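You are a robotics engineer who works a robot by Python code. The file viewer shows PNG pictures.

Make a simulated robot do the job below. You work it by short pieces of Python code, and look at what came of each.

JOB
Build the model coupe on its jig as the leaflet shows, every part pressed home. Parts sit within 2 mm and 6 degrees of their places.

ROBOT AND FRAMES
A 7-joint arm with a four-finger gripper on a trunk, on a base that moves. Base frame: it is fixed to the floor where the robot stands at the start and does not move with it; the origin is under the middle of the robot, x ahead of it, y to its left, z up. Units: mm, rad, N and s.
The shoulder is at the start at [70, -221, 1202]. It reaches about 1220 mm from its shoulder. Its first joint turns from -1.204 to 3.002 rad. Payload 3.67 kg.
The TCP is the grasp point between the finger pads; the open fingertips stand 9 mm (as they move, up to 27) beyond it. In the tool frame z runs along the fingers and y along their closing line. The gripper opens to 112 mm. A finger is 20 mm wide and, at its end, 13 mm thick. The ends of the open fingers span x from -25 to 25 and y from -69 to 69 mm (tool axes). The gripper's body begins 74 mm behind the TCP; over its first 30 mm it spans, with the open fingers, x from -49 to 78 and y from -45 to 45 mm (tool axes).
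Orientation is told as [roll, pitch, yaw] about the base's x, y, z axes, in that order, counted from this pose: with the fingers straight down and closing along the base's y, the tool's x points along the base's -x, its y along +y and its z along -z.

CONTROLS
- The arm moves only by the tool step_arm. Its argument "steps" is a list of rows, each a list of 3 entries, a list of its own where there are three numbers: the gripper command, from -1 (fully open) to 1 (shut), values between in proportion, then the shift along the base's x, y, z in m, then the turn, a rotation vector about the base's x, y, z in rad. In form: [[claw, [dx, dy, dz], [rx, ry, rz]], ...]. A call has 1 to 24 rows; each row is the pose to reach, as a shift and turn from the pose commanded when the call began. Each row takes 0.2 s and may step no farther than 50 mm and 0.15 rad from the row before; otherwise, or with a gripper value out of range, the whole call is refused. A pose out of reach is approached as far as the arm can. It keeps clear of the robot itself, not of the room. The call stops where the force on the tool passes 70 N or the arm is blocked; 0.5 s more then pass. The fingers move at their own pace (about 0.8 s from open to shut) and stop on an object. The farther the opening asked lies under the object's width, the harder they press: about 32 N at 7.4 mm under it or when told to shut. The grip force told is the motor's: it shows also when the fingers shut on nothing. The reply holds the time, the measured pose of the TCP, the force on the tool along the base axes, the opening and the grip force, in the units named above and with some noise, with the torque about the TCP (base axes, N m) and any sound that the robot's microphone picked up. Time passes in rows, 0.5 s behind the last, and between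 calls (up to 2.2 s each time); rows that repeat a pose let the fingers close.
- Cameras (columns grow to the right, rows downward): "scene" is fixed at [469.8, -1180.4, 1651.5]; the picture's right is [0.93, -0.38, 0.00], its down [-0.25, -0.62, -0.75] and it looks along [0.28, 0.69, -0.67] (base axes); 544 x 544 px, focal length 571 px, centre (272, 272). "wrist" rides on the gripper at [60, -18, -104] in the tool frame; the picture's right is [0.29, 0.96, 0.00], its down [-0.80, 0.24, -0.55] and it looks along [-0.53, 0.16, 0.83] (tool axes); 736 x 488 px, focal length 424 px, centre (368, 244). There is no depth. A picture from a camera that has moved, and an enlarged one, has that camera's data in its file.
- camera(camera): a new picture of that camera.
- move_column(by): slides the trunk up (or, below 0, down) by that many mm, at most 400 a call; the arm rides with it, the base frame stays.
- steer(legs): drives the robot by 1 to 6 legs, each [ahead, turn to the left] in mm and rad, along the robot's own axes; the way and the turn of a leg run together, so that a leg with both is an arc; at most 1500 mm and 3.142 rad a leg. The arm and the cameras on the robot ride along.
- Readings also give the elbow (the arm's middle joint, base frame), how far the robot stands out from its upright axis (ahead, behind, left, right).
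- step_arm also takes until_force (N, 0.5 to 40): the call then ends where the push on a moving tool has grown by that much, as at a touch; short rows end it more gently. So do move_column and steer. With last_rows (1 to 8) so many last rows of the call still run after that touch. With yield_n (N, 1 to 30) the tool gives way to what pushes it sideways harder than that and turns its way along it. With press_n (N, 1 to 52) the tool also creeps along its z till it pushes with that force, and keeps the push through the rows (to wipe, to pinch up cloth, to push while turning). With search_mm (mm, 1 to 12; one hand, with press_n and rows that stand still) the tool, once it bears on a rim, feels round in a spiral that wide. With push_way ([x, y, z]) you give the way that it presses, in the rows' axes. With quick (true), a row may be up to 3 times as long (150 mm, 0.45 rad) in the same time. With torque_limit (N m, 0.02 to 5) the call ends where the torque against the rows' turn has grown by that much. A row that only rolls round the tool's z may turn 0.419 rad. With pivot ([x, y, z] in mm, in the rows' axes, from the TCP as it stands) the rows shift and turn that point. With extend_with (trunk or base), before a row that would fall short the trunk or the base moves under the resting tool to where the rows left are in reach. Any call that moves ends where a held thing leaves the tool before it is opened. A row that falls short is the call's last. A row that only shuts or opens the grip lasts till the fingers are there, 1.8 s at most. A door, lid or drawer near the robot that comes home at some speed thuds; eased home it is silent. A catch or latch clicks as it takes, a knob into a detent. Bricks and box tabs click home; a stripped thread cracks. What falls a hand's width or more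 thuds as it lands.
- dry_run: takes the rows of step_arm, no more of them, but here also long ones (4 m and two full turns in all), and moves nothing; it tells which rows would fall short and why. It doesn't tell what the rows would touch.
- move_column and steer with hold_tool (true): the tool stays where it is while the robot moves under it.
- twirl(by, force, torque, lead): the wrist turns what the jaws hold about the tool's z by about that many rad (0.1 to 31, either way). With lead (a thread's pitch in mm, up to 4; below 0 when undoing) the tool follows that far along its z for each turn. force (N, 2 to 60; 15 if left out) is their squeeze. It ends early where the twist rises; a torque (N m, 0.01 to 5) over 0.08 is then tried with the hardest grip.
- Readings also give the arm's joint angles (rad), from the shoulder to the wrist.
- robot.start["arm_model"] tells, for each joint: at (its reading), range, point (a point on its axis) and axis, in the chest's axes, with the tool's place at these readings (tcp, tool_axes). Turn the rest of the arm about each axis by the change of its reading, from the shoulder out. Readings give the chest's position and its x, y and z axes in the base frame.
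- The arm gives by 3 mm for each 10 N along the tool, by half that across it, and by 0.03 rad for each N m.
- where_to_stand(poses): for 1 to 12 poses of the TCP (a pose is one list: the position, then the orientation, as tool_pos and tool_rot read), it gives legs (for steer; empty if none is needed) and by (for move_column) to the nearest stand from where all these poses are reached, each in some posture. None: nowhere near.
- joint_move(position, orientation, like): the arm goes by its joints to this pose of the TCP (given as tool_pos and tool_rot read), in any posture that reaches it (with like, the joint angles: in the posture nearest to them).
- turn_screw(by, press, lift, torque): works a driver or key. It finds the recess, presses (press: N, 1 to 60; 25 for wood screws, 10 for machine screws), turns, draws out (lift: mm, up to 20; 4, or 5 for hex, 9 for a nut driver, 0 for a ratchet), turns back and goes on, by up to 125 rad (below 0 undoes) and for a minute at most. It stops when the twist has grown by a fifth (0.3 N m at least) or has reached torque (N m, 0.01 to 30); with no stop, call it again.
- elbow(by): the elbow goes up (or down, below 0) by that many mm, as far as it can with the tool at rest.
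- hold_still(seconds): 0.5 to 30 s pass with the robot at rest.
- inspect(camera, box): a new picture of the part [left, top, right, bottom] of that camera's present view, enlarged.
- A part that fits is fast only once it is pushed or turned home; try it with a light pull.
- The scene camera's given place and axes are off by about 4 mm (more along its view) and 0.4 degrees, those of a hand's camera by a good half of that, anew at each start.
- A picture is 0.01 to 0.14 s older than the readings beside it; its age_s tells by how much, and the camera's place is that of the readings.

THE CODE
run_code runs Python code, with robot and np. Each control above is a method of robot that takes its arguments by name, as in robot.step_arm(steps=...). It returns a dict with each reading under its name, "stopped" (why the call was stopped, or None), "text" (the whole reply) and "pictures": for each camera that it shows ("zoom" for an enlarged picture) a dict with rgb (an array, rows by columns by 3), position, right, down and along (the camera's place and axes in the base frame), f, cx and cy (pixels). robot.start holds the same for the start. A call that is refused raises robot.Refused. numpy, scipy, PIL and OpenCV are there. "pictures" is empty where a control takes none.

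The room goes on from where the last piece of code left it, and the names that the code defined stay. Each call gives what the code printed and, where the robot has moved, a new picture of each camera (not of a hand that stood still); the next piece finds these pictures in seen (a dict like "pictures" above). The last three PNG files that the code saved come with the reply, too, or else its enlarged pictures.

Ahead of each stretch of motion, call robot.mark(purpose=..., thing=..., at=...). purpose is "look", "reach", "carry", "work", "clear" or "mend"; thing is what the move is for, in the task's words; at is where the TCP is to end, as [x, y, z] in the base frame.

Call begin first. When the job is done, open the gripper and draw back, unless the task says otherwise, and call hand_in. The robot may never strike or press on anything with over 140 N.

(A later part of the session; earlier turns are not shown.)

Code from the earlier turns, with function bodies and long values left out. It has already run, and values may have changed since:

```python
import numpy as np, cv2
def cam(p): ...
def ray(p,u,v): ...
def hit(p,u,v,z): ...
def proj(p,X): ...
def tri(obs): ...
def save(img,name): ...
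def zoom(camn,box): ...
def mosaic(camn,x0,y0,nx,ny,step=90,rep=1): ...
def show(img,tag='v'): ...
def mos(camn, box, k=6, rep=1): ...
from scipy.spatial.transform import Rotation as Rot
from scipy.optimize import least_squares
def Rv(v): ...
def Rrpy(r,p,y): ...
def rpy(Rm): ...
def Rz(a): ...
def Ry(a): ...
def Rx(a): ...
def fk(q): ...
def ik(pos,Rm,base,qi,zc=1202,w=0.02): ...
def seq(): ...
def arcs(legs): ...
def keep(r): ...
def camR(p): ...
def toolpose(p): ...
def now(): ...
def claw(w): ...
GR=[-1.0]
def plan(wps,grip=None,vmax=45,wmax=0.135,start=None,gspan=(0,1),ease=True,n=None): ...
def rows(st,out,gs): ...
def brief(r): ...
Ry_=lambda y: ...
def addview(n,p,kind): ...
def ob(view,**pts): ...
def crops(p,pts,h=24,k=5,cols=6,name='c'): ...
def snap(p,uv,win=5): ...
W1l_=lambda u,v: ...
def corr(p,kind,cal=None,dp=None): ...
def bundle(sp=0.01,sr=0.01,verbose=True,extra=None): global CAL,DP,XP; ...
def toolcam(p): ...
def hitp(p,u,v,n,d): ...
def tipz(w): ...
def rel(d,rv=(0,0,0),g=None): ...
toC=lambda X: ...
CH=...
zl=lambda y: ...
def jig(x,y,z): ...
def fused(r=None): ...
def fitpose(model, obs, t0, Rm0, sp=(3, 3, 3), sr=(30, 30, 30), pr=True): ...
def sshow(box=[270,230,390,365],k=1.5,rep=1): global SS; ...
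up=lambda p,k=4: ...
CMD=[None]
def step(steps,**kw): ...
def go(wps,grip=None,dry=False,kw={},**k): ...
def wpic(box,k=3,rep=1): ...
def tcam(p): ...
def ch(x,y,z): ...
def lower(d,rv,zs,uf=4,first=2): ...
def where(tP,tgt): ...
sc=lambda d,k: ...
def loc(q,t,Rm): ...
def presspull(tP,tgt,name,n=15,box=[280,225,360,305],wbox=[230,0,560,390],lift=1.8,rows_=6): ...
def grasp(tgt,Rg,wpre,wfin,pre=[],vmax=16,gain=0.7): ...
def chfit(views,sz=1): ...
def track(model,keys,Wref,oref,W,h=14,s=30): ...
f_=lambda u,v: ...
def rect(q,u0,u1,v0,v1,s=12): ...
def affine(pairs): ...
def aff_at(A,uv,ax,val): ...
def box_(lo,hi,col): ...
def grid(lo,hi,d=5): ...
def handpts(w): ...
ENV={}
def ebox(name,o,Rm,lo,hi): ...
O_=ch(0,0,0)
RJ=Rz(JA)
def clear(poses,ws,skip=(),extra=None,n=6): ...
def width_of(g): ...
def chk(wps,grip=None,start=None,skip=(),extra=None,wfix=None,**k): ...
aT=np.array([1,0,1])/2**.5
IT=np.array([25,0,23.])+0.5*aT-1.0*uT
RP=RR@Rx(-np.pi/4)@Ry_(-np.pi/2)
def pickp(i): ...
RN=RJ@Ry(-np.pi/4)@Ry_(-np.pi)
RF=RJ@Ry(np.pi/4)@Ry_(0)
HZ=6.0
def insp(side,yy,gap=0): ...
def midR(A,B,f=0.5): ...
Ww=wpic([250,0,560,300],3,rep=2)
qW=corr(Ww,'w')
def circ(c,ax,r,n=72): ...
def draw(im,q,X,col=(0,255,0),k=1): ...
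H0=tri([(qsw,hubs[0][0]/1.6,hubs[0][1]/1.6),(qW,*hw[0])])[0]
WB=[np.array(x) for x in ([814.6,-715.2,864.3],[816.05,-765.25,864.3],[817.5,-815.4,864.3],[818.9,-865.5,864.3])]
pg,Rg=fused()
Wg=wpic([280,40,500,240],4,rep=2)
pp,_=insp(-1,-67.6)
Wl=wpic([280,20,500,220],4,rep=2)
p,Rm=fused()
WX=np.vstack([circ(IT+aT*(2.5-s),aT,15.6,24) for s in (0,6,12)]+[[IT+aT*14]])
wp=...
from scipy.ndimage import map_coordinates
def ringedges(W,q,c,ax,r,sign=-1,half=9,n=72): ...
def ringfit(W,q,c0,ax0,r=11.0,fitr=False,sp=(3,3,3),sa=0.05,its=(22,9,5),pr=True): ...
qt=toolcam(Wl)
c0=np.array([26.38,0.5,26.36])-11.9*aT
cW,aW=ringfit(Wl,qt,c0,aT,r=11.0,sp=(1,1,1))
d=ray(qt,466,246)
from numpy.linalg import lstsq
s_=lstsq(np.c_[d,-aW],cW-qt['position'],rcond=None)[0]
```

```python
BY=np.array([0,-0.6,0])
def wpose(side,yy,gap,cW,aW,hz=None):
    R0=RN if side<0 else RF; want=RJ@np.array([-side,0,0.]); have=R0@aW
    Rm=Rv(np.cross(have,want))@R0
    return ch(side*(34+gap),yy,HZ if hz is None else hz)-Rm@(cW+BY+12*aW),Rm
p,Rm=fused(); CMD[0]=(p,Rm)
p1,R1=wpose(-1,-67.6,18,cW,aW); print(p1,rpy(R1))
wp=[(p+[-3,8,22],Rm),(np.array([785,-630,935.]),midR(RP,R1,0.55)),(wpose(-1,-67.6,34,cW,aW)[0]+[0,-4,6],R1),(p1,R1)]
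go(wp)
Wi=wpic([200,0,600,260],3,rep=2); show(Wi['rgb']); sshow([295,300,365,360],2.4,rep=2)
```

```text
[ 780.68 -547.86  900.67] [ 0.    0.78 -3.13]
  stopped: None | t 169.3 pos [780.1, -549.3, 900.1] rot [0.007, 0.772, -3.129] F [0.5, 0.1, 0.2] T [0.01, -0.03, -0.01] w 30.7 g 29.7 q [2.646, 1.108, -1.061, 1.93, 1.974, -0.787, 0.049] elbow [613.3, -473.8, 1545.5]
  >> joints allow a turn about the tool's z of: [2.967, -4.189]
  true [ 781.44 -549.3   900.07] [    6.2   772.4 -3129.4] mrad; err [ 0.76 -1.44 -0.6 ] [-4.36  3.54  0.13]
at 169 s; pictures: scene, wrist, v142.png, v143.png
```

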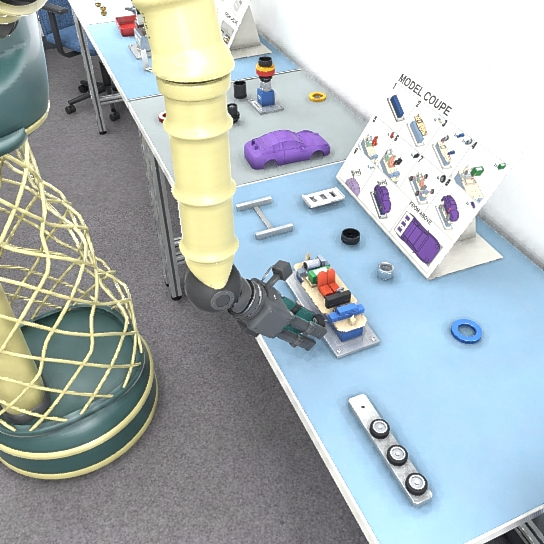

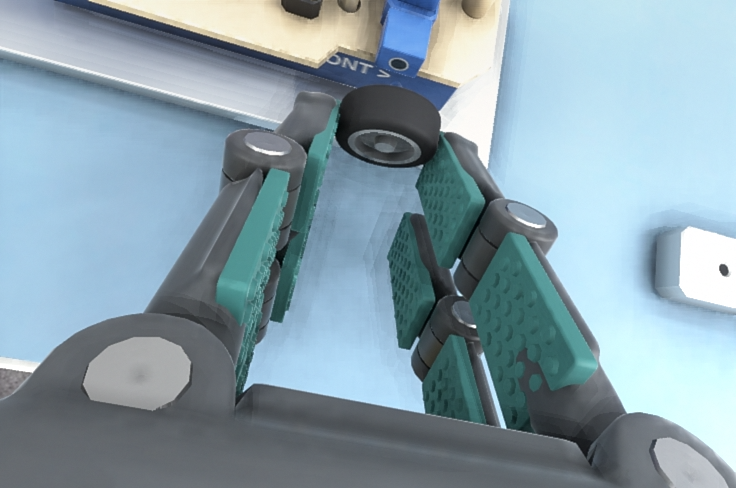

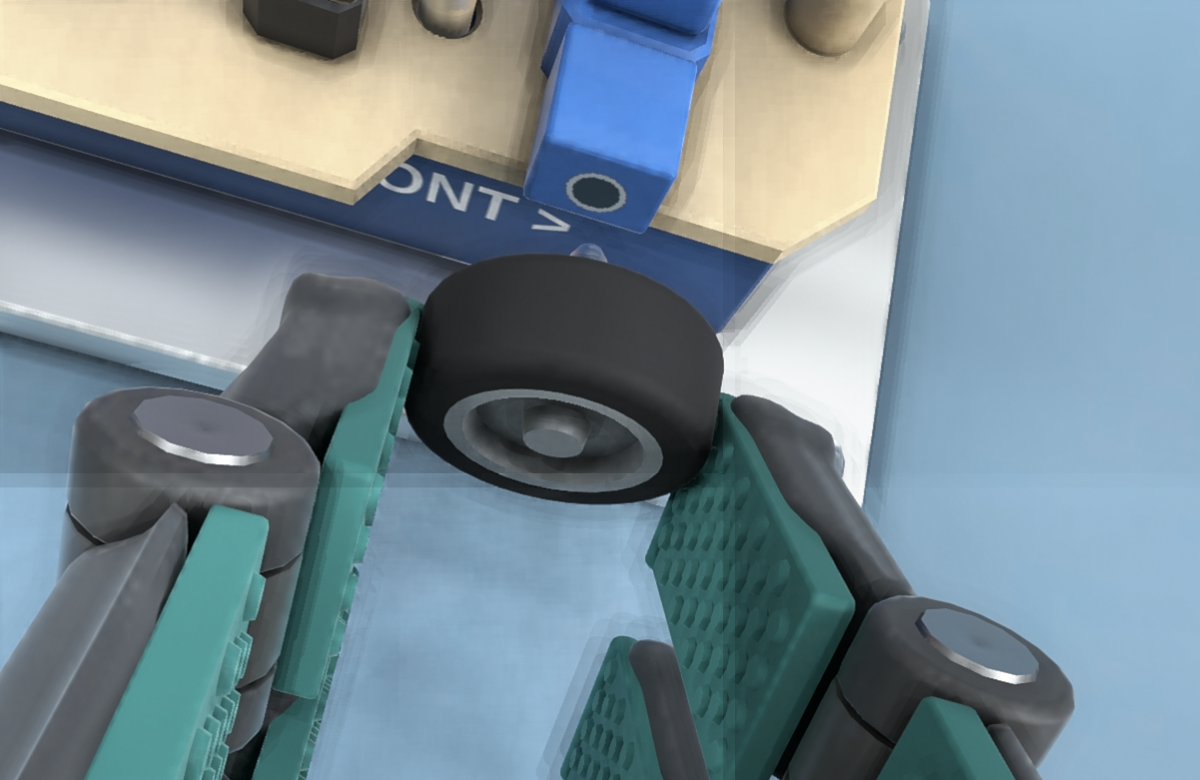

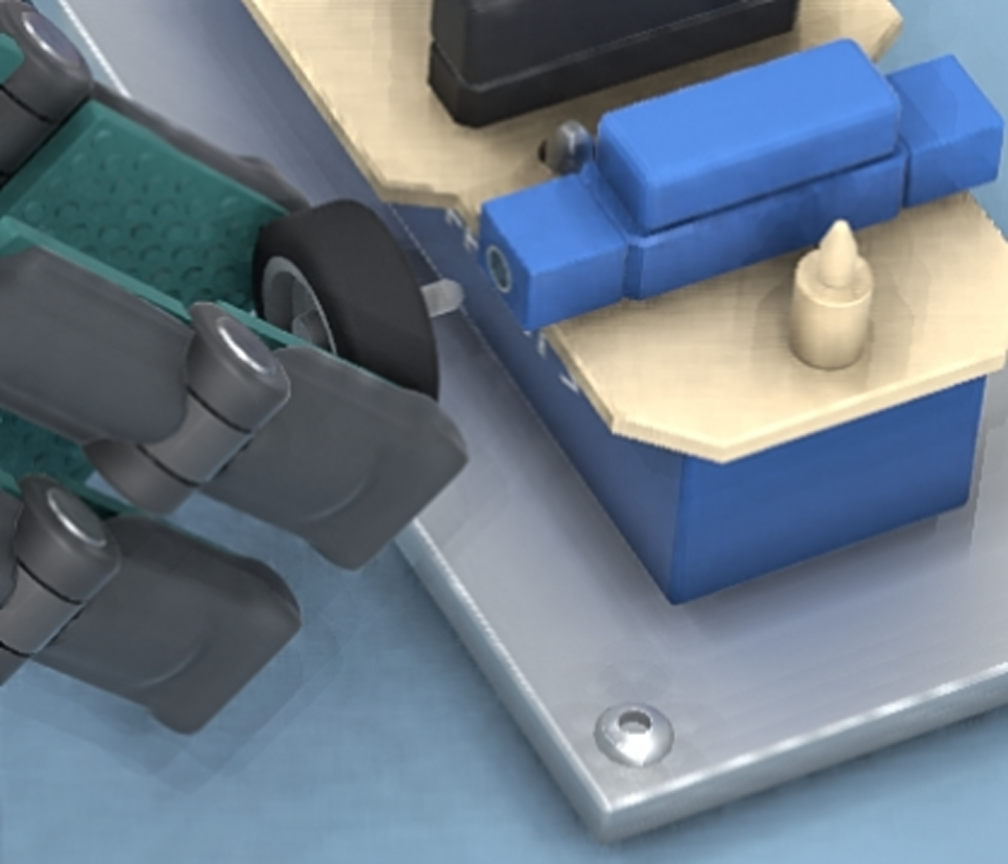

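```python
qi=corr(Wi,'w'); qs_=corr(SS,'s')
Xh,r1=tri([(qi,596,192),(qs_,498/2.4,269.5/2.4)]); Xp,r2=tri([(qi,590,246),(qs_,462/2.4,293/2.4)])
print(Xh,r1,Xp,r2); print('hole in chassis',RJ.T@(Xh-O_),'tip',RJ.T@(Xp-O_),'hole-tip',RJ.T@(Xh-Xp))
p,Rm=fused(); print('tip by hand pose',RJ.T@(p+Rm@(cW+22.4*aW)-O_), 'axis',RJ.T@Rm@aW*1000)
o=dict(n2=(354,190),n1=(416,138),c1=(779,252),c2=(877,199),holeF=(447,14))
CH['hFR']=np.array([-33.6,-67.6,5.6]); o['hFR']=(596,192)
tK,RK=chfit([(Wi,o)]); print('tip in chassis (wrist only)',RK.T@(cW+22.4*aW-tK),'axis',RK.T@aW*1000)
qt=toolcam(Wi); ringfit(Wi,qt,cW,aW,sp=(1,1,1),its=(6,4))
for uv in [(547,150),(675,178),(524,197),(644,233)]: print(RK.T@(hitp(qt,*uv,RK[:,0],RK[:,0]@(tK+RK@CH['hFR']))-tK))
```

```text
[ 833.39 -548.17  902.35] [array([ 1. , -7.7]), array([-1.6,  1.8])] [ 828.08 -549.    901.11] [array([ 1.1, -6.9]), array([-1.6,  1.5])]
hole in chassis [-35.78 -68.66   7.75] tip [-41.11 -69.35   6.51] hole-tip [5.33 0.68 1.24]
tip by hand pose [-40.9  -69.66   5.23] axis [999.99   0.12  -3.67]
d [-1.14  2.04 -0.13 -4.39  0.29  1.02] sd [0.26 0.16 0.8  5.23 4.77 3.14] res [ 0.3  0.  -0.   0.1  0.6 -0.8 -1.2  0.5 -1.4 -0.6  1.5  0.7]
tip in chassis (wrist only) [-39.69 -67.8    5.77] axis [999.98   3.92  -3.92]
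  ring n 72 rms 0.28 c [17.42  0.8  17.03] ax [0.713, -0.02, 0.701] r 11.0 tilt mrad [ 1.3 -1.4]
[-33.6  -60.91   9.77]
[-33.6  -73.93  11.54]
[-33.6  -60.45   1.25]
[-33.6  -73.97   1.34]
at 169 s; pictures: none, as the robot has not moved
```

```python
def adv(d,n=3,uf=4,rv=(0,0,0)):
    d=RJ@np.array(d,float); return step([rel(d*(i+1)/n,np.array(rv)*(i+1)/n) for i in range(n)],until_force=uf)
r=adv([3.2,0,0.8])
p,Rm=fused(); print('tip by hand pose',RJ.T@(p+Rm@(cW+22.4*aW)-O_), 'axis',RJ.T@Rm@aW*1000)
Wi2=wpic([340,20,460,120],6,rep=2); S2=mos('scene',[315,308,345,328],rep=4); show(np.hstack([Wi2['rgb'],up(S2,5)]))
```

```text
stopped: None | t 170.9 pos [783.2, -548.1, 901.7] rot [0.005, 0.772, -3.13] F [1.0, 0.2, -0.2] T [0.0, 0.01, -0.02] w 30.7 g 29.5 q [2.646, 1.107, -1.056, 1.93, 1.976, -0.782, 0.049] elbow [613.9, -474.0, 1549.0]
  >> joints allow a turn about the tool's z of: [2.967, -4.189]
tip by hand pose [-38.13 -67.91   6.65] axis [999.99  -0.63  -3.32]
at 171 s; pictures: scene, wrist, v144.png
```

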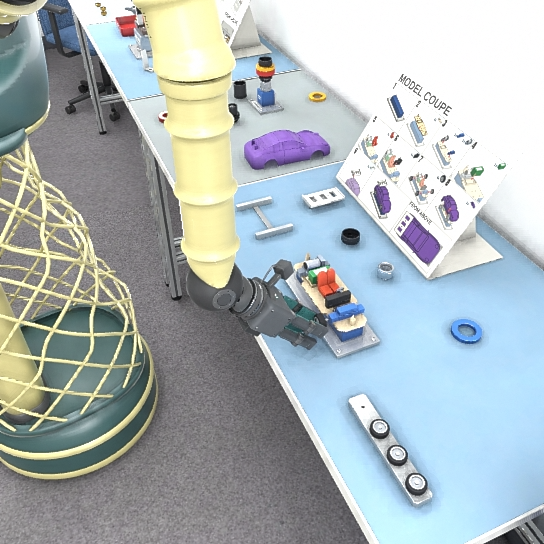

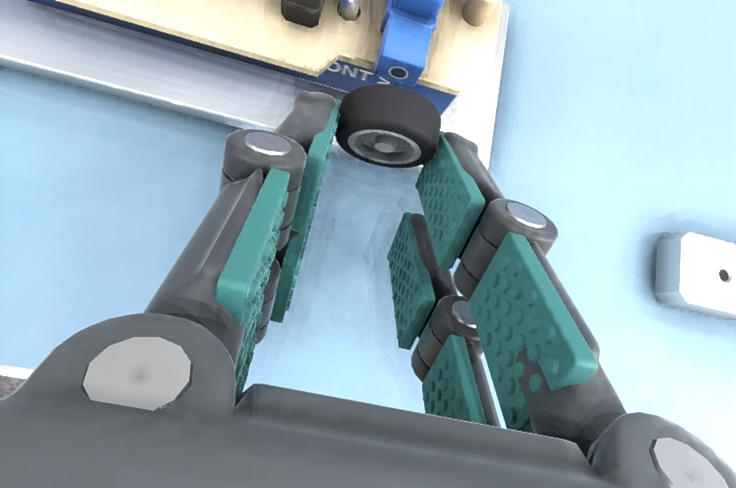

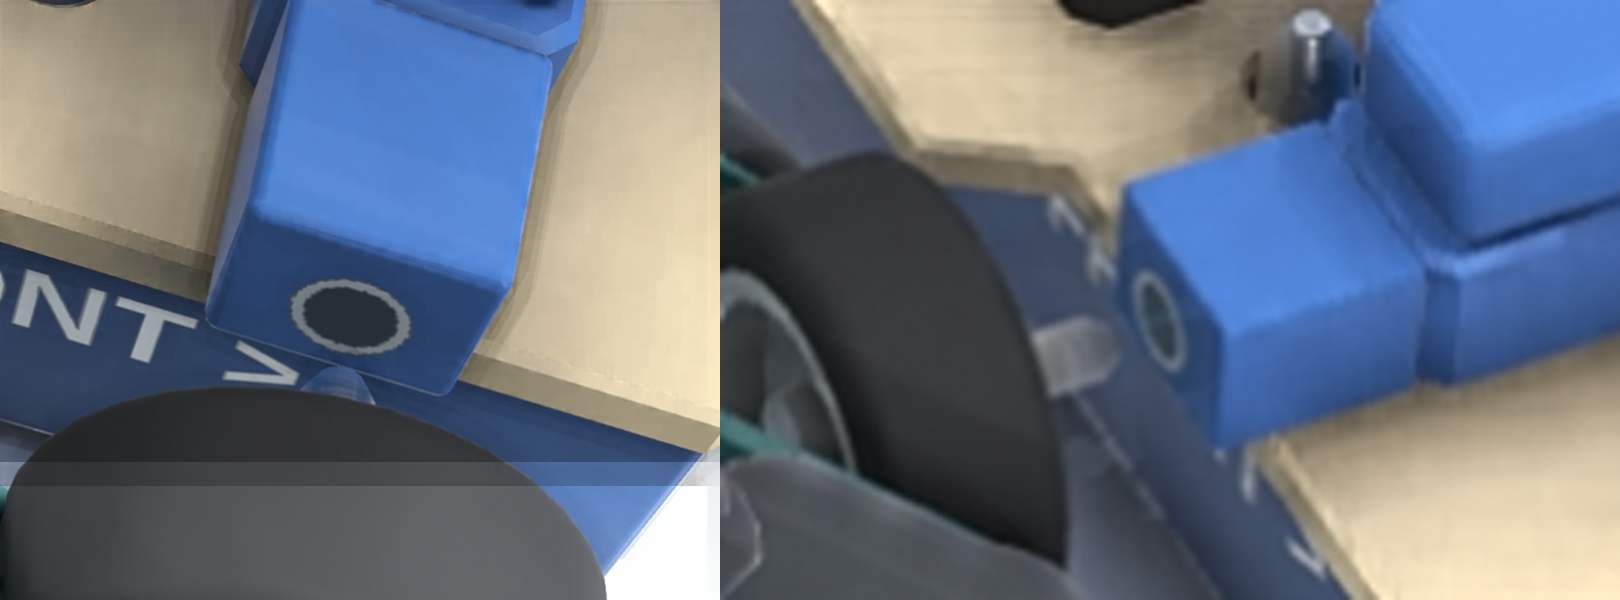

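```python
qi=corr(Wi2,'w'); qs_=corr(S2,'s')
Xh,r1=tri([(qi,351,317),(qs_,440/5,321/5)]); Xp,r2=tri([(qi,340,372),(qs_,399/5,340/5)])
print(r1,r2,'hole in chassis',RJ.T@(Xh-O_),'hole-tip',RJ.T@(Xh-Xp))
```

```text
[array([ 1.1, -7.6]), array([-0.9,  0.9])] [array([ 1.4, -9. ]), array([-1.,  1.])] hole in chassis [-34.83 -67.8    6.94] hole-tip [2.84 0.06 0.45]
at 171 s; pictures: none, as the robot has not moved
```

```python
robot.mark(purpose='work',thing='wheel',at=[*map(float,wpose(-1,-67.6,0,cW,aW)[0])])
def pushin(side,dy=0,dz=0,xs=(2,4,6,8,10,12,13.5,15,16.5),uf=6):
    return step([rel(RJ@np.array([-side*x,dy,dz])) for x in xs],until_force=uf)
def wst(cW,aW):
    p,Rm=fused(); e=RJ.T@(p+Rm@(cW+12*aW)-O_); print('  inner face by hand pose',e,'axis',RJ.T@Rm@aW*1000); return e
r=pushin(-1,0,0.2); wst(cW,aW)
Wi3=wpic([260,0,520,200],4); S3=mos('scene',[305,298,365,348],rep=2); show(Wi3['rgb']); show(up(S3,3))
```

```text
stopped: None | t 173.0 pos [797.6, -547.7, 901.8] rot [0.005, 0.772, -3.129] F [-4.2, -0.2, -0.6] T [0.01, 0.0, 0.03] w 30.7 g 29.8 q [2.644, 1.108, -1.03, 1.915, 1.979, -0.754, 0.056] elbow [613.5, -475.8, 1546.9]
  >> joints allow a turn about the tool's z of: [2.967, -4.189]
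  >> heard: snap
  inner face by hand pose [-34.07 -68.22   6.86] axis [999.99   1.42  -3.51]
at 173 s; pictures: scene, wrist, v145.png, v146.png
```

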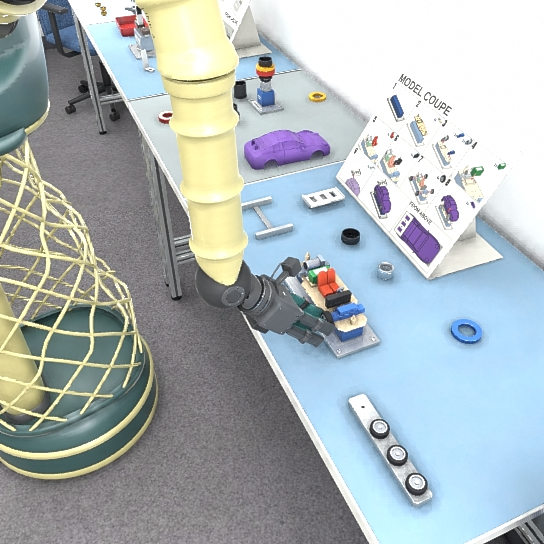

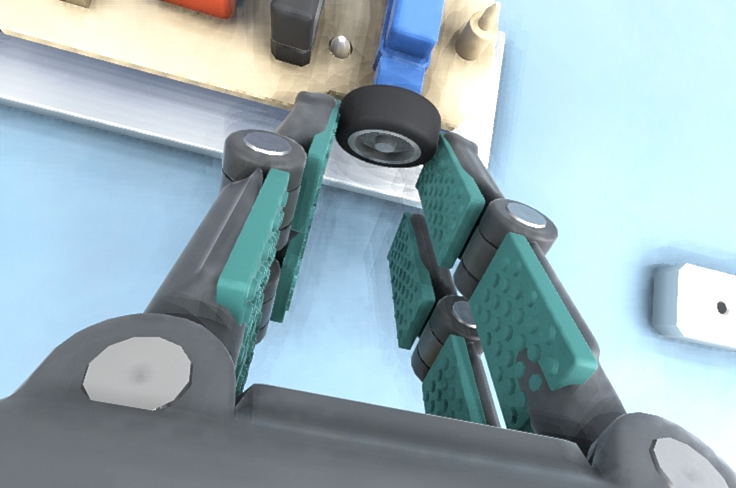

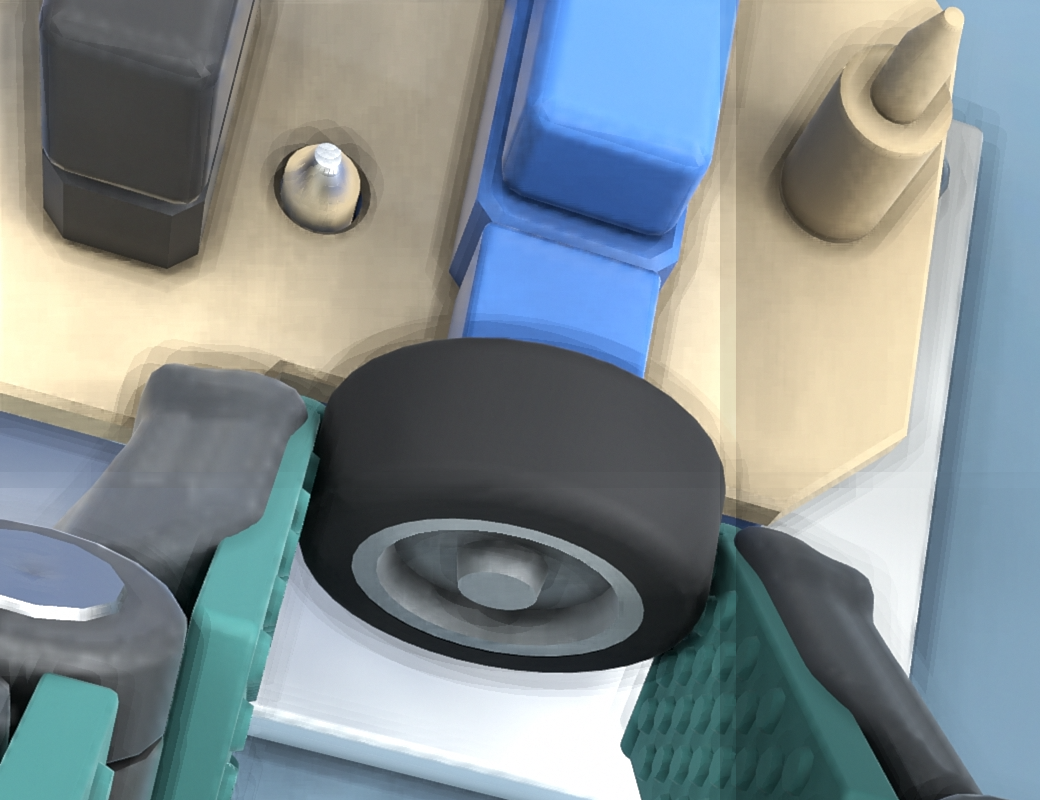

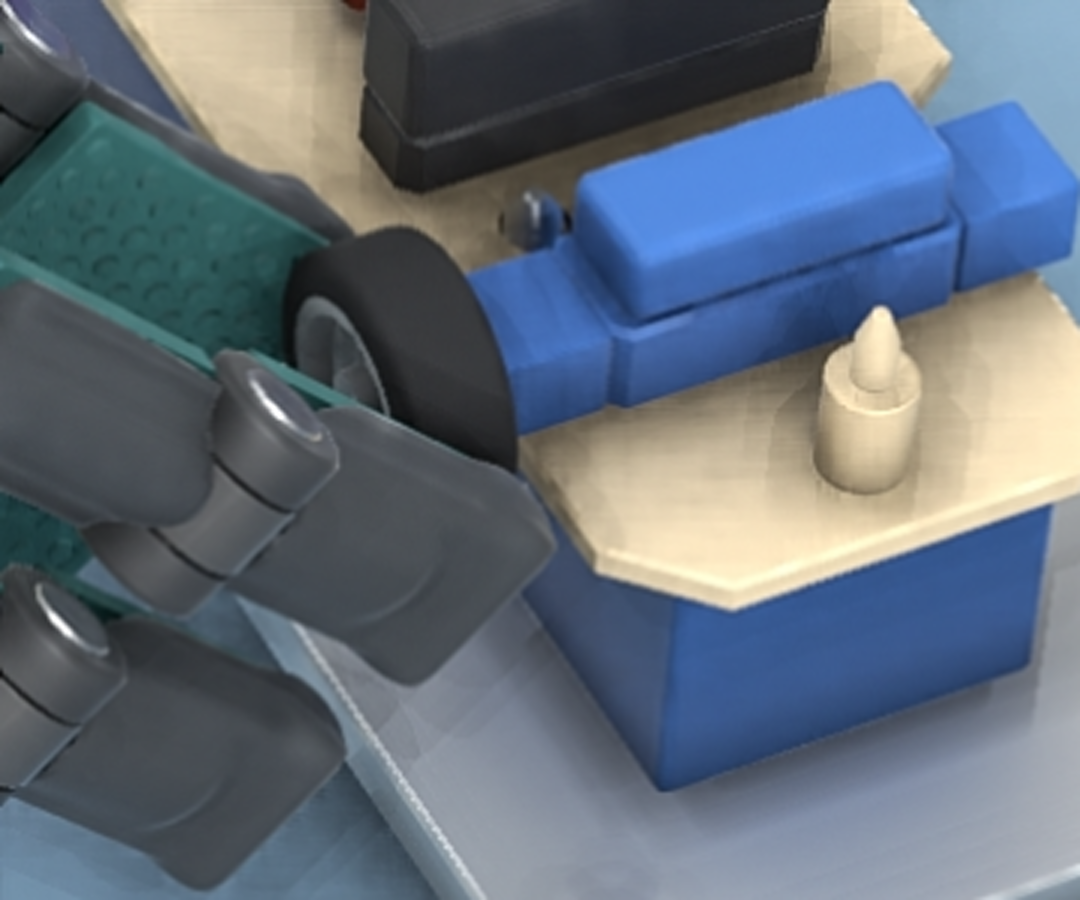

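```python
def ax_(side,xs,**kw): return step([rel(RJ@np.array([-side*x,0,0])) for x in xs],**kw)
r=ax_(-1,[1,2,2]); e1=wst(cW,aW)
r=ax_(-1,[-2,-4,-6,-6]); e2=wst(cW,aW)
Wi4=wpic([260,0,520,200],4); S4=mos('scene',[305,298,365,348],rep=2); show(np.hstack([Wi3['rgb'],Wi4['rgb']])); show(np.hstack([up(S3,2),up(S4,2)]))
```

```text
stopped: None | t 173.7 pos [797.7, -547.5, 901.9] rot [0.005, 0.77, -3.13] F [-7.8, -1.6, 1.2] T [-0.01, -0.02, 0.06] w 30.7 g 30.1 q [2.642, 1.112, -1.026, 1.908, 1.974, -0.749, 0.061] elbow [613.9, -477.0, 1546.0]
  >> joints allow a turn about the tool's z of: [2.967, -4.189]
  inner face by hand pose [-34.69 -68.59   7.52] axis [999.98   0.38  -5.81]
  stopped: None | t 175.1 pos [798.3, -547.5, 899.7] rot [0.005, 0.774, -3.132] F [2.4, 1.1, 0.7] T [0.0, -0.04, -0.03] w 30.7 g 29.3 q [2.644, 1.11, -1.031, 1.915, 1.977, -0.759, 0.056] elbow [612.3, -476.2, 1545.1]
  >> joints allow a turn about the tool's z of: [2.967, -4.189]
  inner face by hand pose [-34.38 -68.76   5.98] axis [1000.     -0.68   -0.64]
at 175 s; pictures: scene, wrist, v148.png
```

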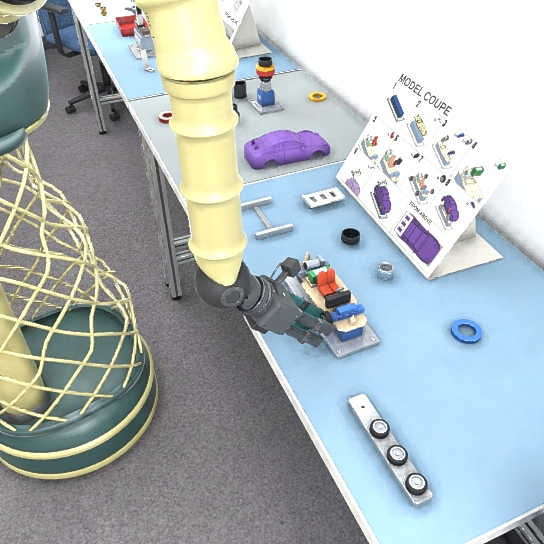

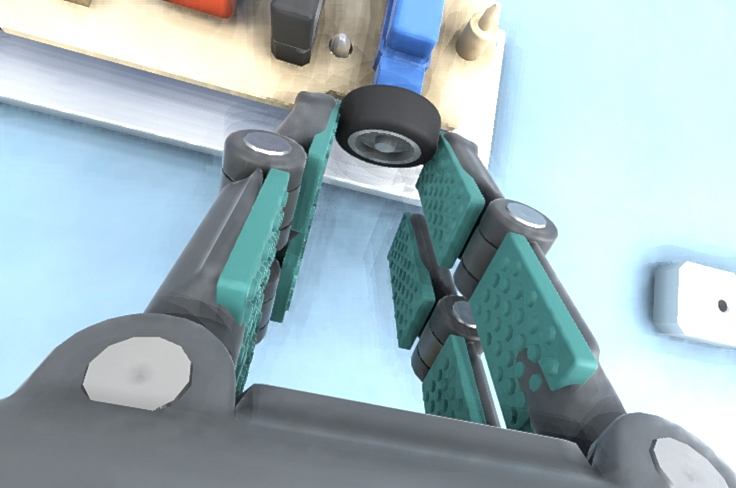

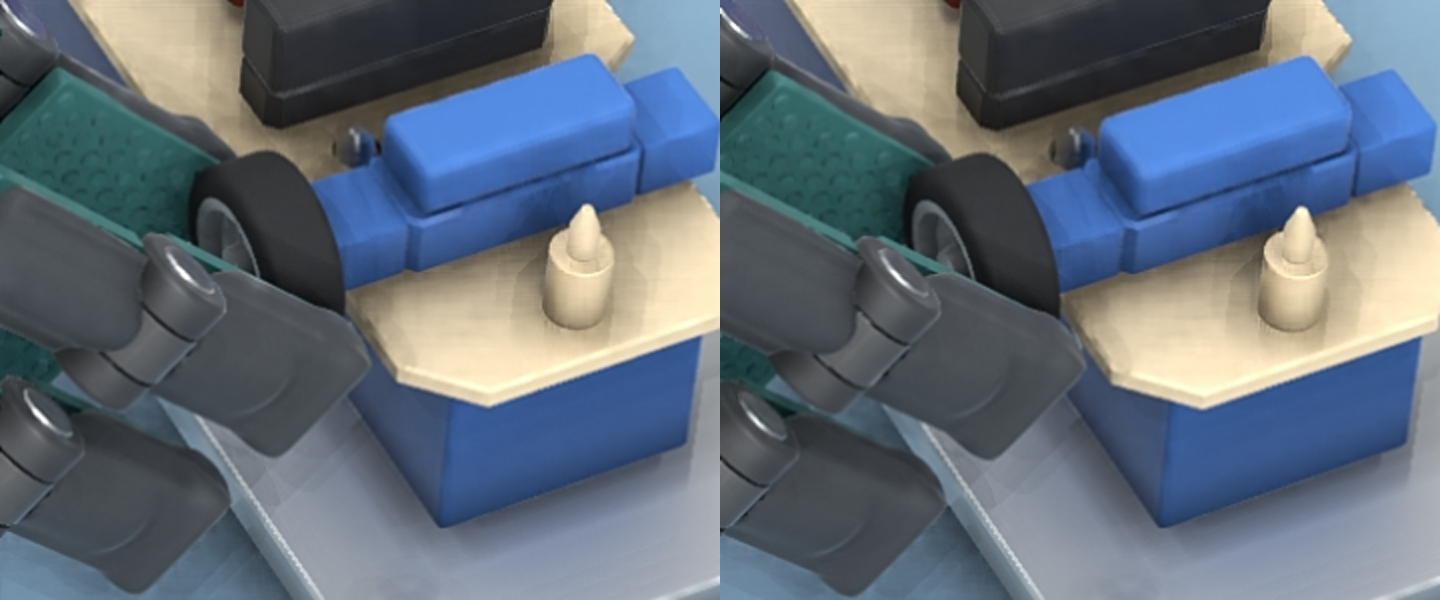

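```python
IT=np.array([26.3,0,26.2])
def addwheel(side,yy): ebox(f'wh{side}{int(yy)}',O_,RJ,(min(side*34,side*46),yy-15.6,-9.6),(max(side*34,side*46),yy+15.6,21.6))
addwheel(-1,-67.6); ENV.pop('w0')
def release(side,back=1.0):
    p,Rm=fused(); robot.mark(purpose='clear',thing='wheel',at=[*map(float,p+RJ@np.array([side*26,0,8]))])
    d=RJ@np.array([-side*back,0,0]); r=step([rel(d,g=claw(43)),rel(d,g=claw(43))]); p,Rm=fused(); CMD[0]=(p,Rm); return p,Rm
p,Rm=fused()
def way_pick(p,Rm,side,i):
    return [(p+RJ@np.array([side*24,0,10]),Rm),(np.array([790,-660,948.]),midR(Rm,RP,0.55)),(pickp(i)+[0,12,30],RP),(pickp(i),RP)]
wp=way_pick(p,Rm,-1,1); chk(wp,wfix=43,start=(p,Rm),vmax=36); CMD[0]=(p,Rm); r=go(wp,dry=True,vmax=36)
```

```text
clearance [('w1', (4.9, 17)), ('rack', (6.4, 17)), ('wh-1-67', (14.0, 0)), ('table', (15.3, 17)), ('w2', (19.2, 17)), ('chW', (26.2, 0))]
18 rows: every row is in reach
at 175 s; pictures: scene, wrist
```

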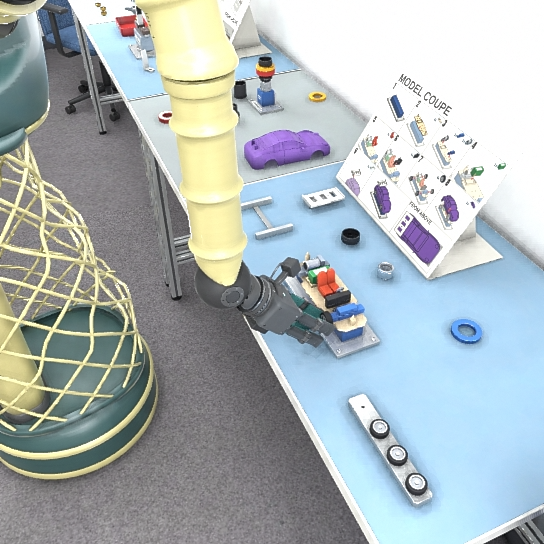

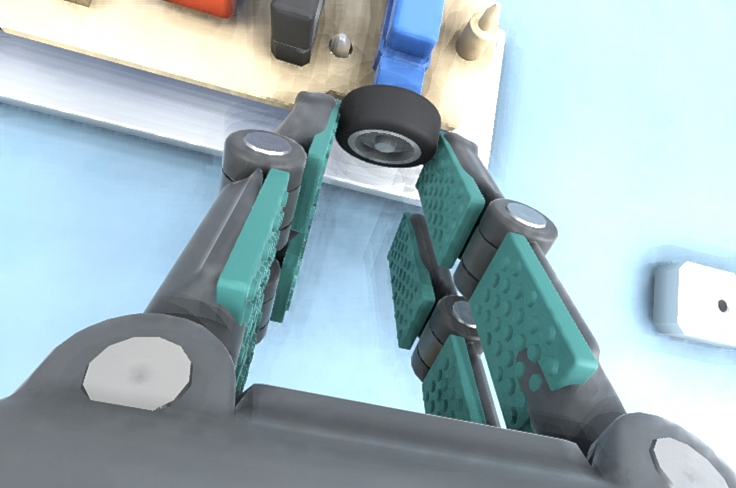

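```python
def take(i,wp,vmax=38):
    robot.mark(purpose='reach',thing='wheel',at=[*map(float,pickp(i))])
    r=go(wp,vmax=vmax)
    if r['stopped']: return None
    p,Rm=fused(); e=p-np.array(wp[-1][0])
    if np.linalg.norm(e)>4.5: print('large error'); return None
    go([(pickp(i),RP)],vmax=8)
    p,Rm=fused(); d=(pickp(i)-p)*0.4
    r=step([rel(d,g=claw(34)),rel(d,g=claw(28)),rel(d,g=claw(21)),rel(d,g=claw(21))])
    p,Rm=fused(); print('  inner face in tool',Rm.T@(WB[i]-p)); return r
p,Rm=release(-1)
wp=way_pick(p,Rm,-1,1)[:2]+[(pickp(1)+[0,16,40],RP),(pickp(1)+[0,6,18],RP)]
r=take(1,wp)
Wg=wpic([280,20,500,220],4,rep=2); show(Wg['rgb']); sshow([280,245,400,440],1.2)
```

```text
stopped: None | t 176.5 pos [798.3, -547.7, 899.5] rot [0.003, 0.774, -3.132] F [1.0, 0.4, 1.0] T [0.01, 0.02, -0.01] w 42.5 g 0.1 q [2.644, 1.107, -1.031, 1.918, 1.983, -0.759, 0.051] elbow [614.3, -473.8, 1546.3]
  >> joints allow a turn about the tool's z of: [2.967, -4.189]
  stopped: None | t 181.0 pos [815.5, -758.3, 919.7] rot [-0.001, -0.786, -1.543] F [0.2, -0.8, 0.2] T [-0.01, -0.01, -0.03] w 42.5 g 0.0 q [1.485, 0.475, -1.012, 1.553, 2.299, -0.354, -0.836] elbow [885.7, -190.3, 1319.7]
  >> joints allow a turn about the tool's z of: [4.712, -3.665]
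  true [ 815.   -758.62  919.71] [   -1.8  -785.9 -1542.7] mrad; err [-1.05  0.7   0.28] [-0.53  1.27 -3.23]
  stopped: None | t 181.8 pos [814.1, -764.7, 902.4] rot [0.001, -0.786, -1.542] F [0.0, -0.5, 0.1] T [0.01, 0.02, 0.01] w 42.5 g 0.1 q [1.452, 0.489, -0.993, 1.517, 2.307, -0.346, -0.827] elbow [886.6, -196.9, 1301.8]
  >> joints allow a turn about the tool's z of: [4.538, -3.665]
  true [ 814.54 -764.73  902.4 ] [    1.   -786.5 -1543.1] mrad; err [-1.51  0.59  0.97] [-1.03 -0.76 -1.62]
  stopped: None | t 183.4 pos [817.4, -766.5, 901.2] rot [-0.003, -0.781, -1.541] F [0.1, -0.7, 0.5] T [-0.01, -0.01, -0.01] w 30.8 g 29.0 q [1.456, 0.49, -0.99, 1.513, 2.299, -0.342, -0.824] elbow [885.6, -198.6, 1302.8]
  >> mean force: [-0.29, -0.38, -0.02]
  >> joints allow a turn about the tool's z of: [4.538, -3.665]
  inner face in tool [26.5  -1.1  25.79]
at 183 s; pictures: scene, wrist, v149.png, v150.png
```

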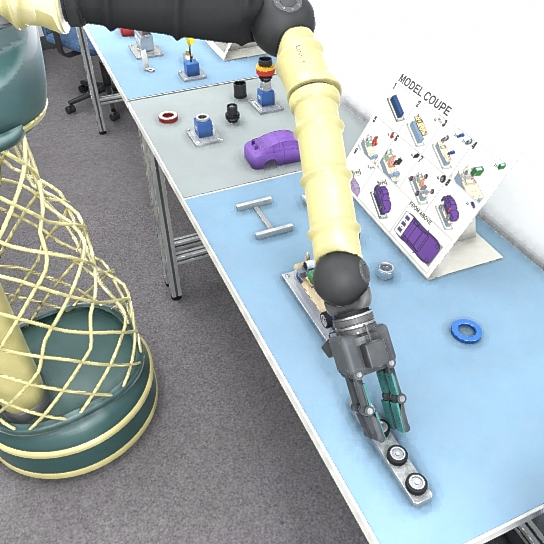

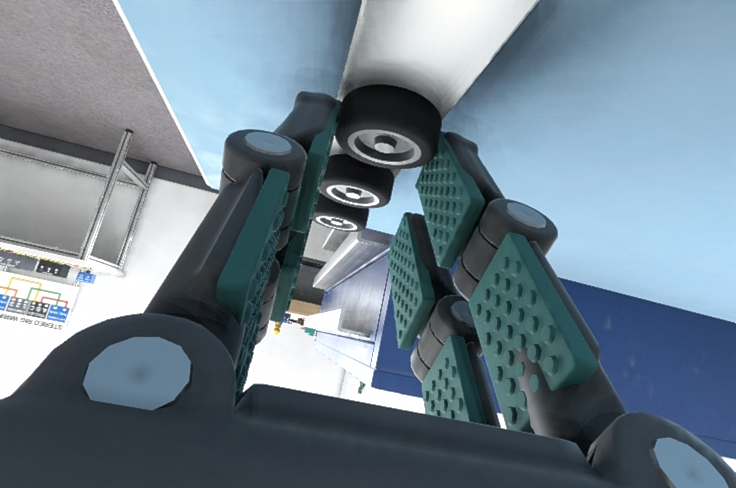

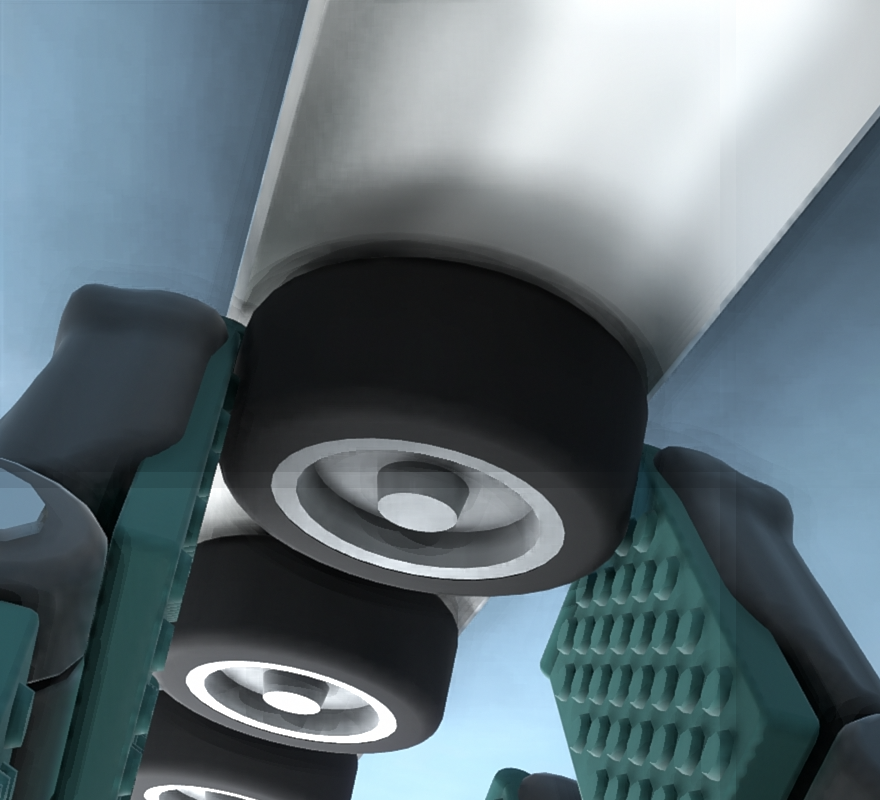

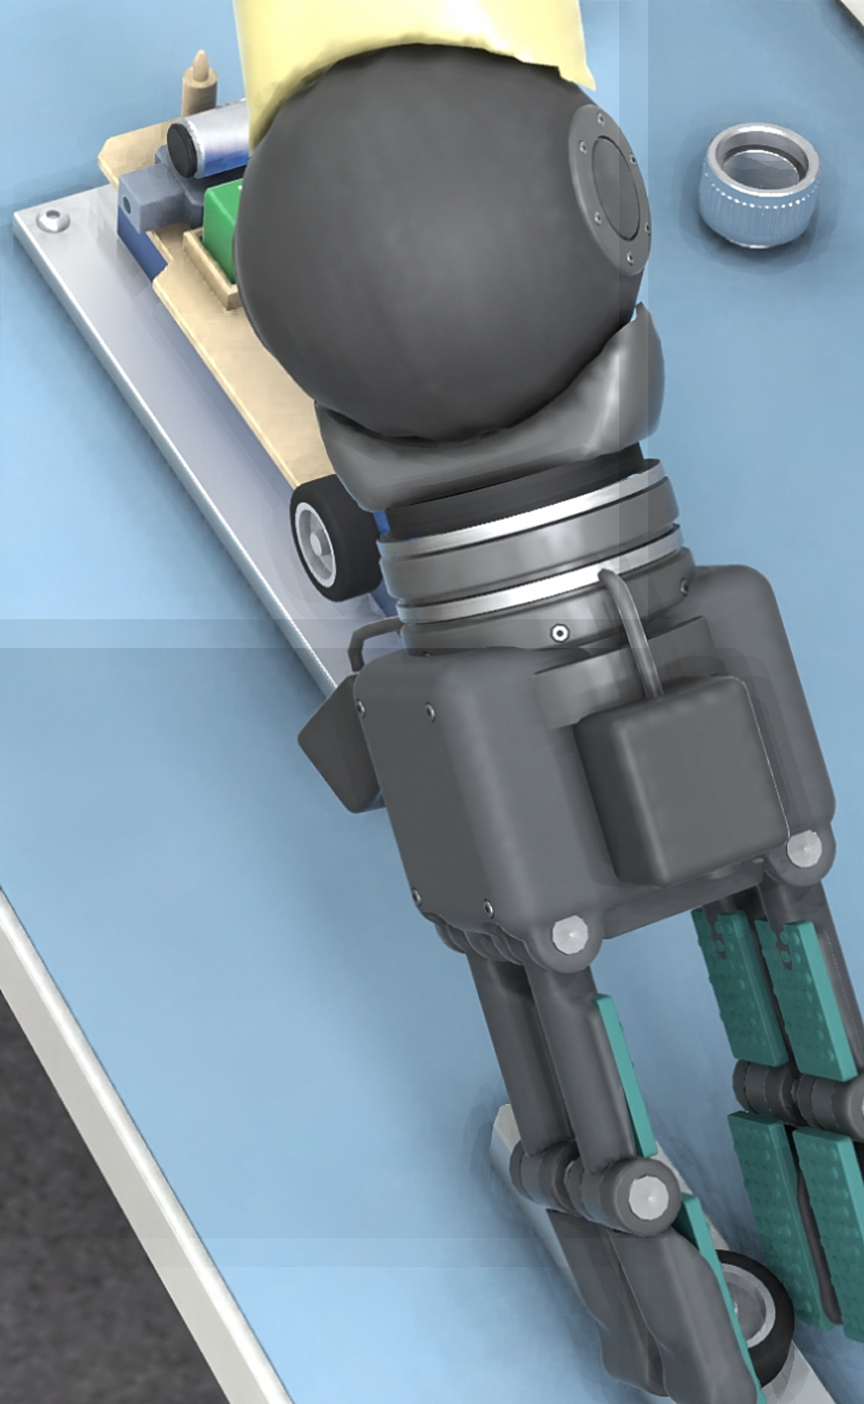

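```python
def fitwheel(W):
    qt=toolcam(W); return ringfit(W,qt,np.array([17.5,0.85,17.1]),aT,r=11.0,sp=(1,1,1))
cW,aW=fitwheel(Wg)
def build(pre,wps,post,grip=None,**k):
    st=CMD[0] or fused(); CMD[0]=st
    _,out,gs=plan(wps,grip,start=pre[-1] if pre else st,ease=False,**k)
    return st,pre+out+post,[GR[0]]*len(pre)+gs+[gs[-1]]*len(post)
def run(b,dry=False,**kw):
    st,out,gs=b
    if dry:
        idx=np.unique(np.linspace(0,len(out)-1,min(24,len(out))).round().astype(int))
        r=robot.dry_run(steps=rows(st,[out[i] for i in idx],[gs[i] for i in idx])); print(len(out),'rows:',r['text']); return 'every row' in r['text']
    last=out[-1]
    while out:
        m=len(out) if len(out)<=24 else int(np.ceil(len(out)/np.ceil(len(out)/24)))
        r=step(rows(st,out[:m],gs[:m]),**kw); st=out[m-1]; out=out[m:]; gs=gs[m:]
        if r['stopped']: break
    p,Rm=fused(); print('  true',p,'err',p-last[0],Rot.from_matrix(Rm@last[1].T).as_rotvec()*1000); return r
HZ=6.5; ENV.pop('w1',None)
p,Rm=fused(); CMD[0]=(p,Rm)
p1,R1=wpose(-1,67.5,16,cW,aW)
pre=[(p+[0,0,4],Rm),(p+[0,0,13],Rm),(p+[0,0,26],Rm)]
b=build(pre,[(p+[-8,25,50],midR(Rm,R1,0.12)),(np.array([765,-580,945.]),midR(Rm,R1,0.65)),(wpose(-1,67.5,36,cW,aW)[0]+[0,-12,10],R1)],[(wpose(-1,67.5,24,cW,aW)[0]+[0,-2,2],R1),(wpose(-1,67.5,18,cW,aW)[0],R1),(p1,R1)],vmax=42)
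WX=np.vstack([circ(cW+aW*s,aW,15.6,24) for s in (0,6,12)]+[[cW+aW*22.4]])
clear(b[1][2:],[31]*len(b[1]),extra=WX); run(b,dry=True)
```

```text
ring n 72 rms 0.3 c [17.54  0.76 16.37] ax [0.711, -0.007, 0.703] r 11.0 tilt mrad [-5.2  7.4]
  clearance [('rax', (6.0, 19)), ('chN', (11.8, 19)), ('table', (13.8, 18)), ('chW', (14.8, 19)), ('rack', (16.3, 0)), ('motor', (17.6, 19))]
22 rows: every row is in reach
at 183 s; pictures: scene, wrist
```

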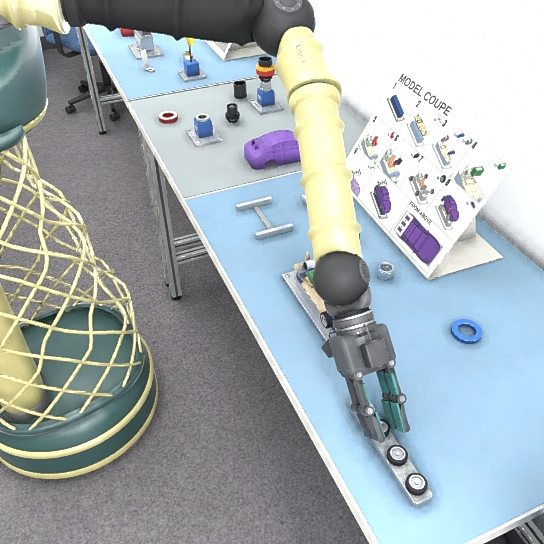

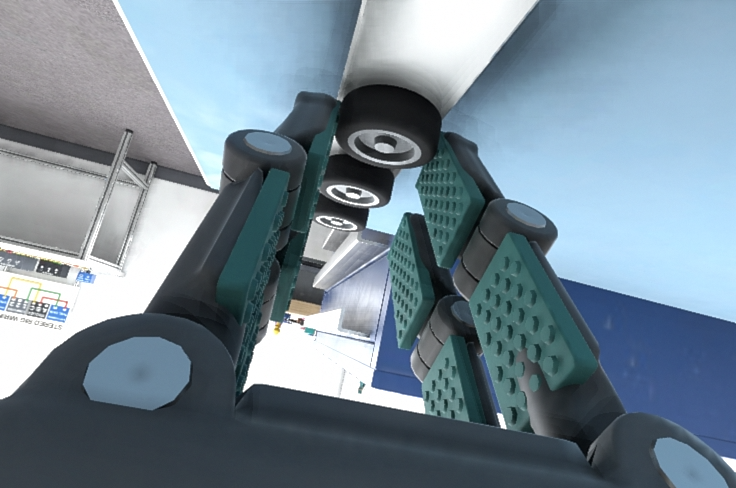

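```python
robot.mark(purpose='carry',thing='wheel',at=[*map(float,wpose(-1,67.5,0,cW,aW)[0])])
r=run(b); wst(cW,aW)
Wi2=wpic([340,20,460,120],6,rep=2); S2=mos('scene',[285,260,315,280],rep=4); show(np.hstack([Wi2['rgb'],up(S2,5)]))
Wg=wpic([280,20,500,220],4); cW2,aW2=fitwheel(Wg)
```

```text
stopped: None | t 188.2 pos [777.6, -413.1, 901.3] rot [0.01, 0.779, -3.117] F [0.4, 0.4, 0.1] T [-0.02, 0.0, 0.0] w 30.8 g 30.1 q [2.487, 1.073, -0.86, 2.143, 2.234, -0.887, -0.211] elbow [651.1, -456.0, 1538.2]
  >> joints allow a turn about the tool's z of: [3.316, -4.014]
  true [ 777.86 -412.45  901.13] err [-1.39  0.73  0.73] [-6.08  0.96 -3.18]
  inner face by hand pose [-51.38  67.56   7.19] axis [999.99  -3.19  -1.12]
  ring n 72 rms 0.32 c [17.56  0.75 16.31] ax [0.711, -0.007, 0.703] r 11.0 tilt mrad [-5.2  7.4]
at 188 s; pictures: scene, wrist, v151.png
```

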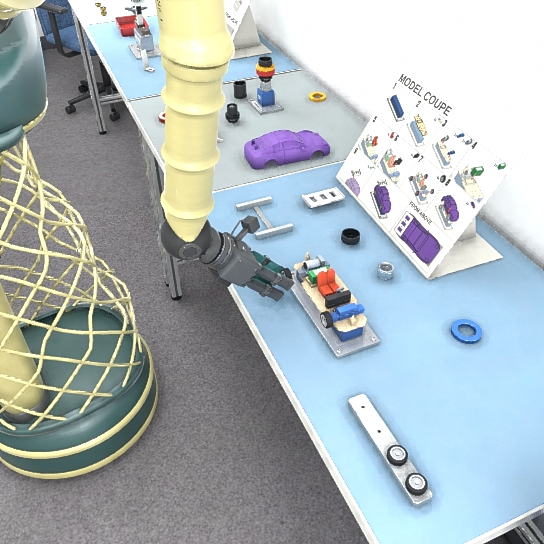

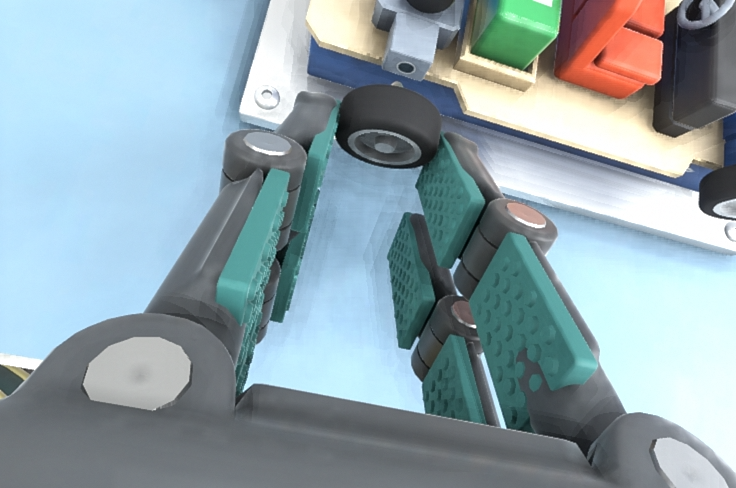

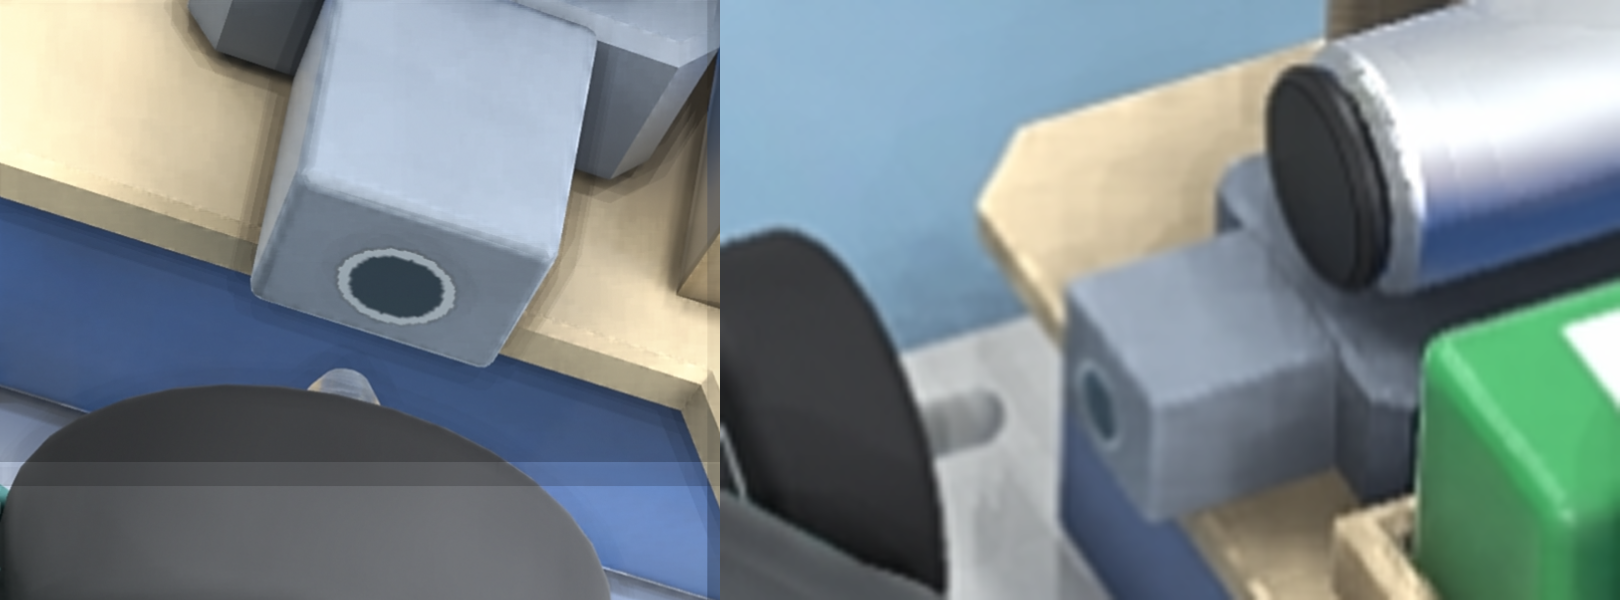

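```python
qi=corr(Wi2,'w'); qs_=corr(S2,'s')
Xh,r1=tri([(qi,396,286),(qs_,379/5,402/5)]); Xp,r2=tri([(qi,346,373),(qs_,283/5,411/5)])
print(r1,r2,'hole in chassis',RJ.T@(Xh-O_),'hole-tip',RJ.T@(Xh-Xp))
```

```text
[array([ 1.4, -8.7]), array([-0.9,  0.9])] [array([ 0.9, -4.9]), array([-0.5,  0.5])] hole in chassis [-35.08  66.01   7.56] hole-tip [ 6.03 -1.68 -0.2 ]
at 188 s; pictures: none, as the robot has not moved
```

```python
r=adv([3.0,-1.3,0.1]); wst(cW,aW)
Wi3=wpic([340,20,460,120],6,rep=2); S3=mos('scene',[285,260,315,280],rep=4); show(np.hstack([Wi3['rgb'],up(S3,5)]))
o=track(None,['h'],Wi2,{'h':(396,286)},Wi3,h=70,s=90); print(o)
```

```text
stopped: None | t 189.1 pos [781.2, -414.8, 901.8] rot [0.008, 0.777, -3.116] F [0.3, -0.1, -0.3] T [0.01, 0.01, 0.01] w 30.8 g 30.1 q [2.487, 1.073, -0.855, 2.138, 2.234, -0.88, -0.208] elbow [651.2, -455.0, 1537.8]
  >> joints allow a turn about the tool's z of: [3.316, -4.014]
  inner face by hand pose [-48.22  65.85   7.1 ] axis [999.99  -2.1   -2.93]
{'h': (359, 329)}
at 189 s; pictures: scene, wrist, v152.png
```

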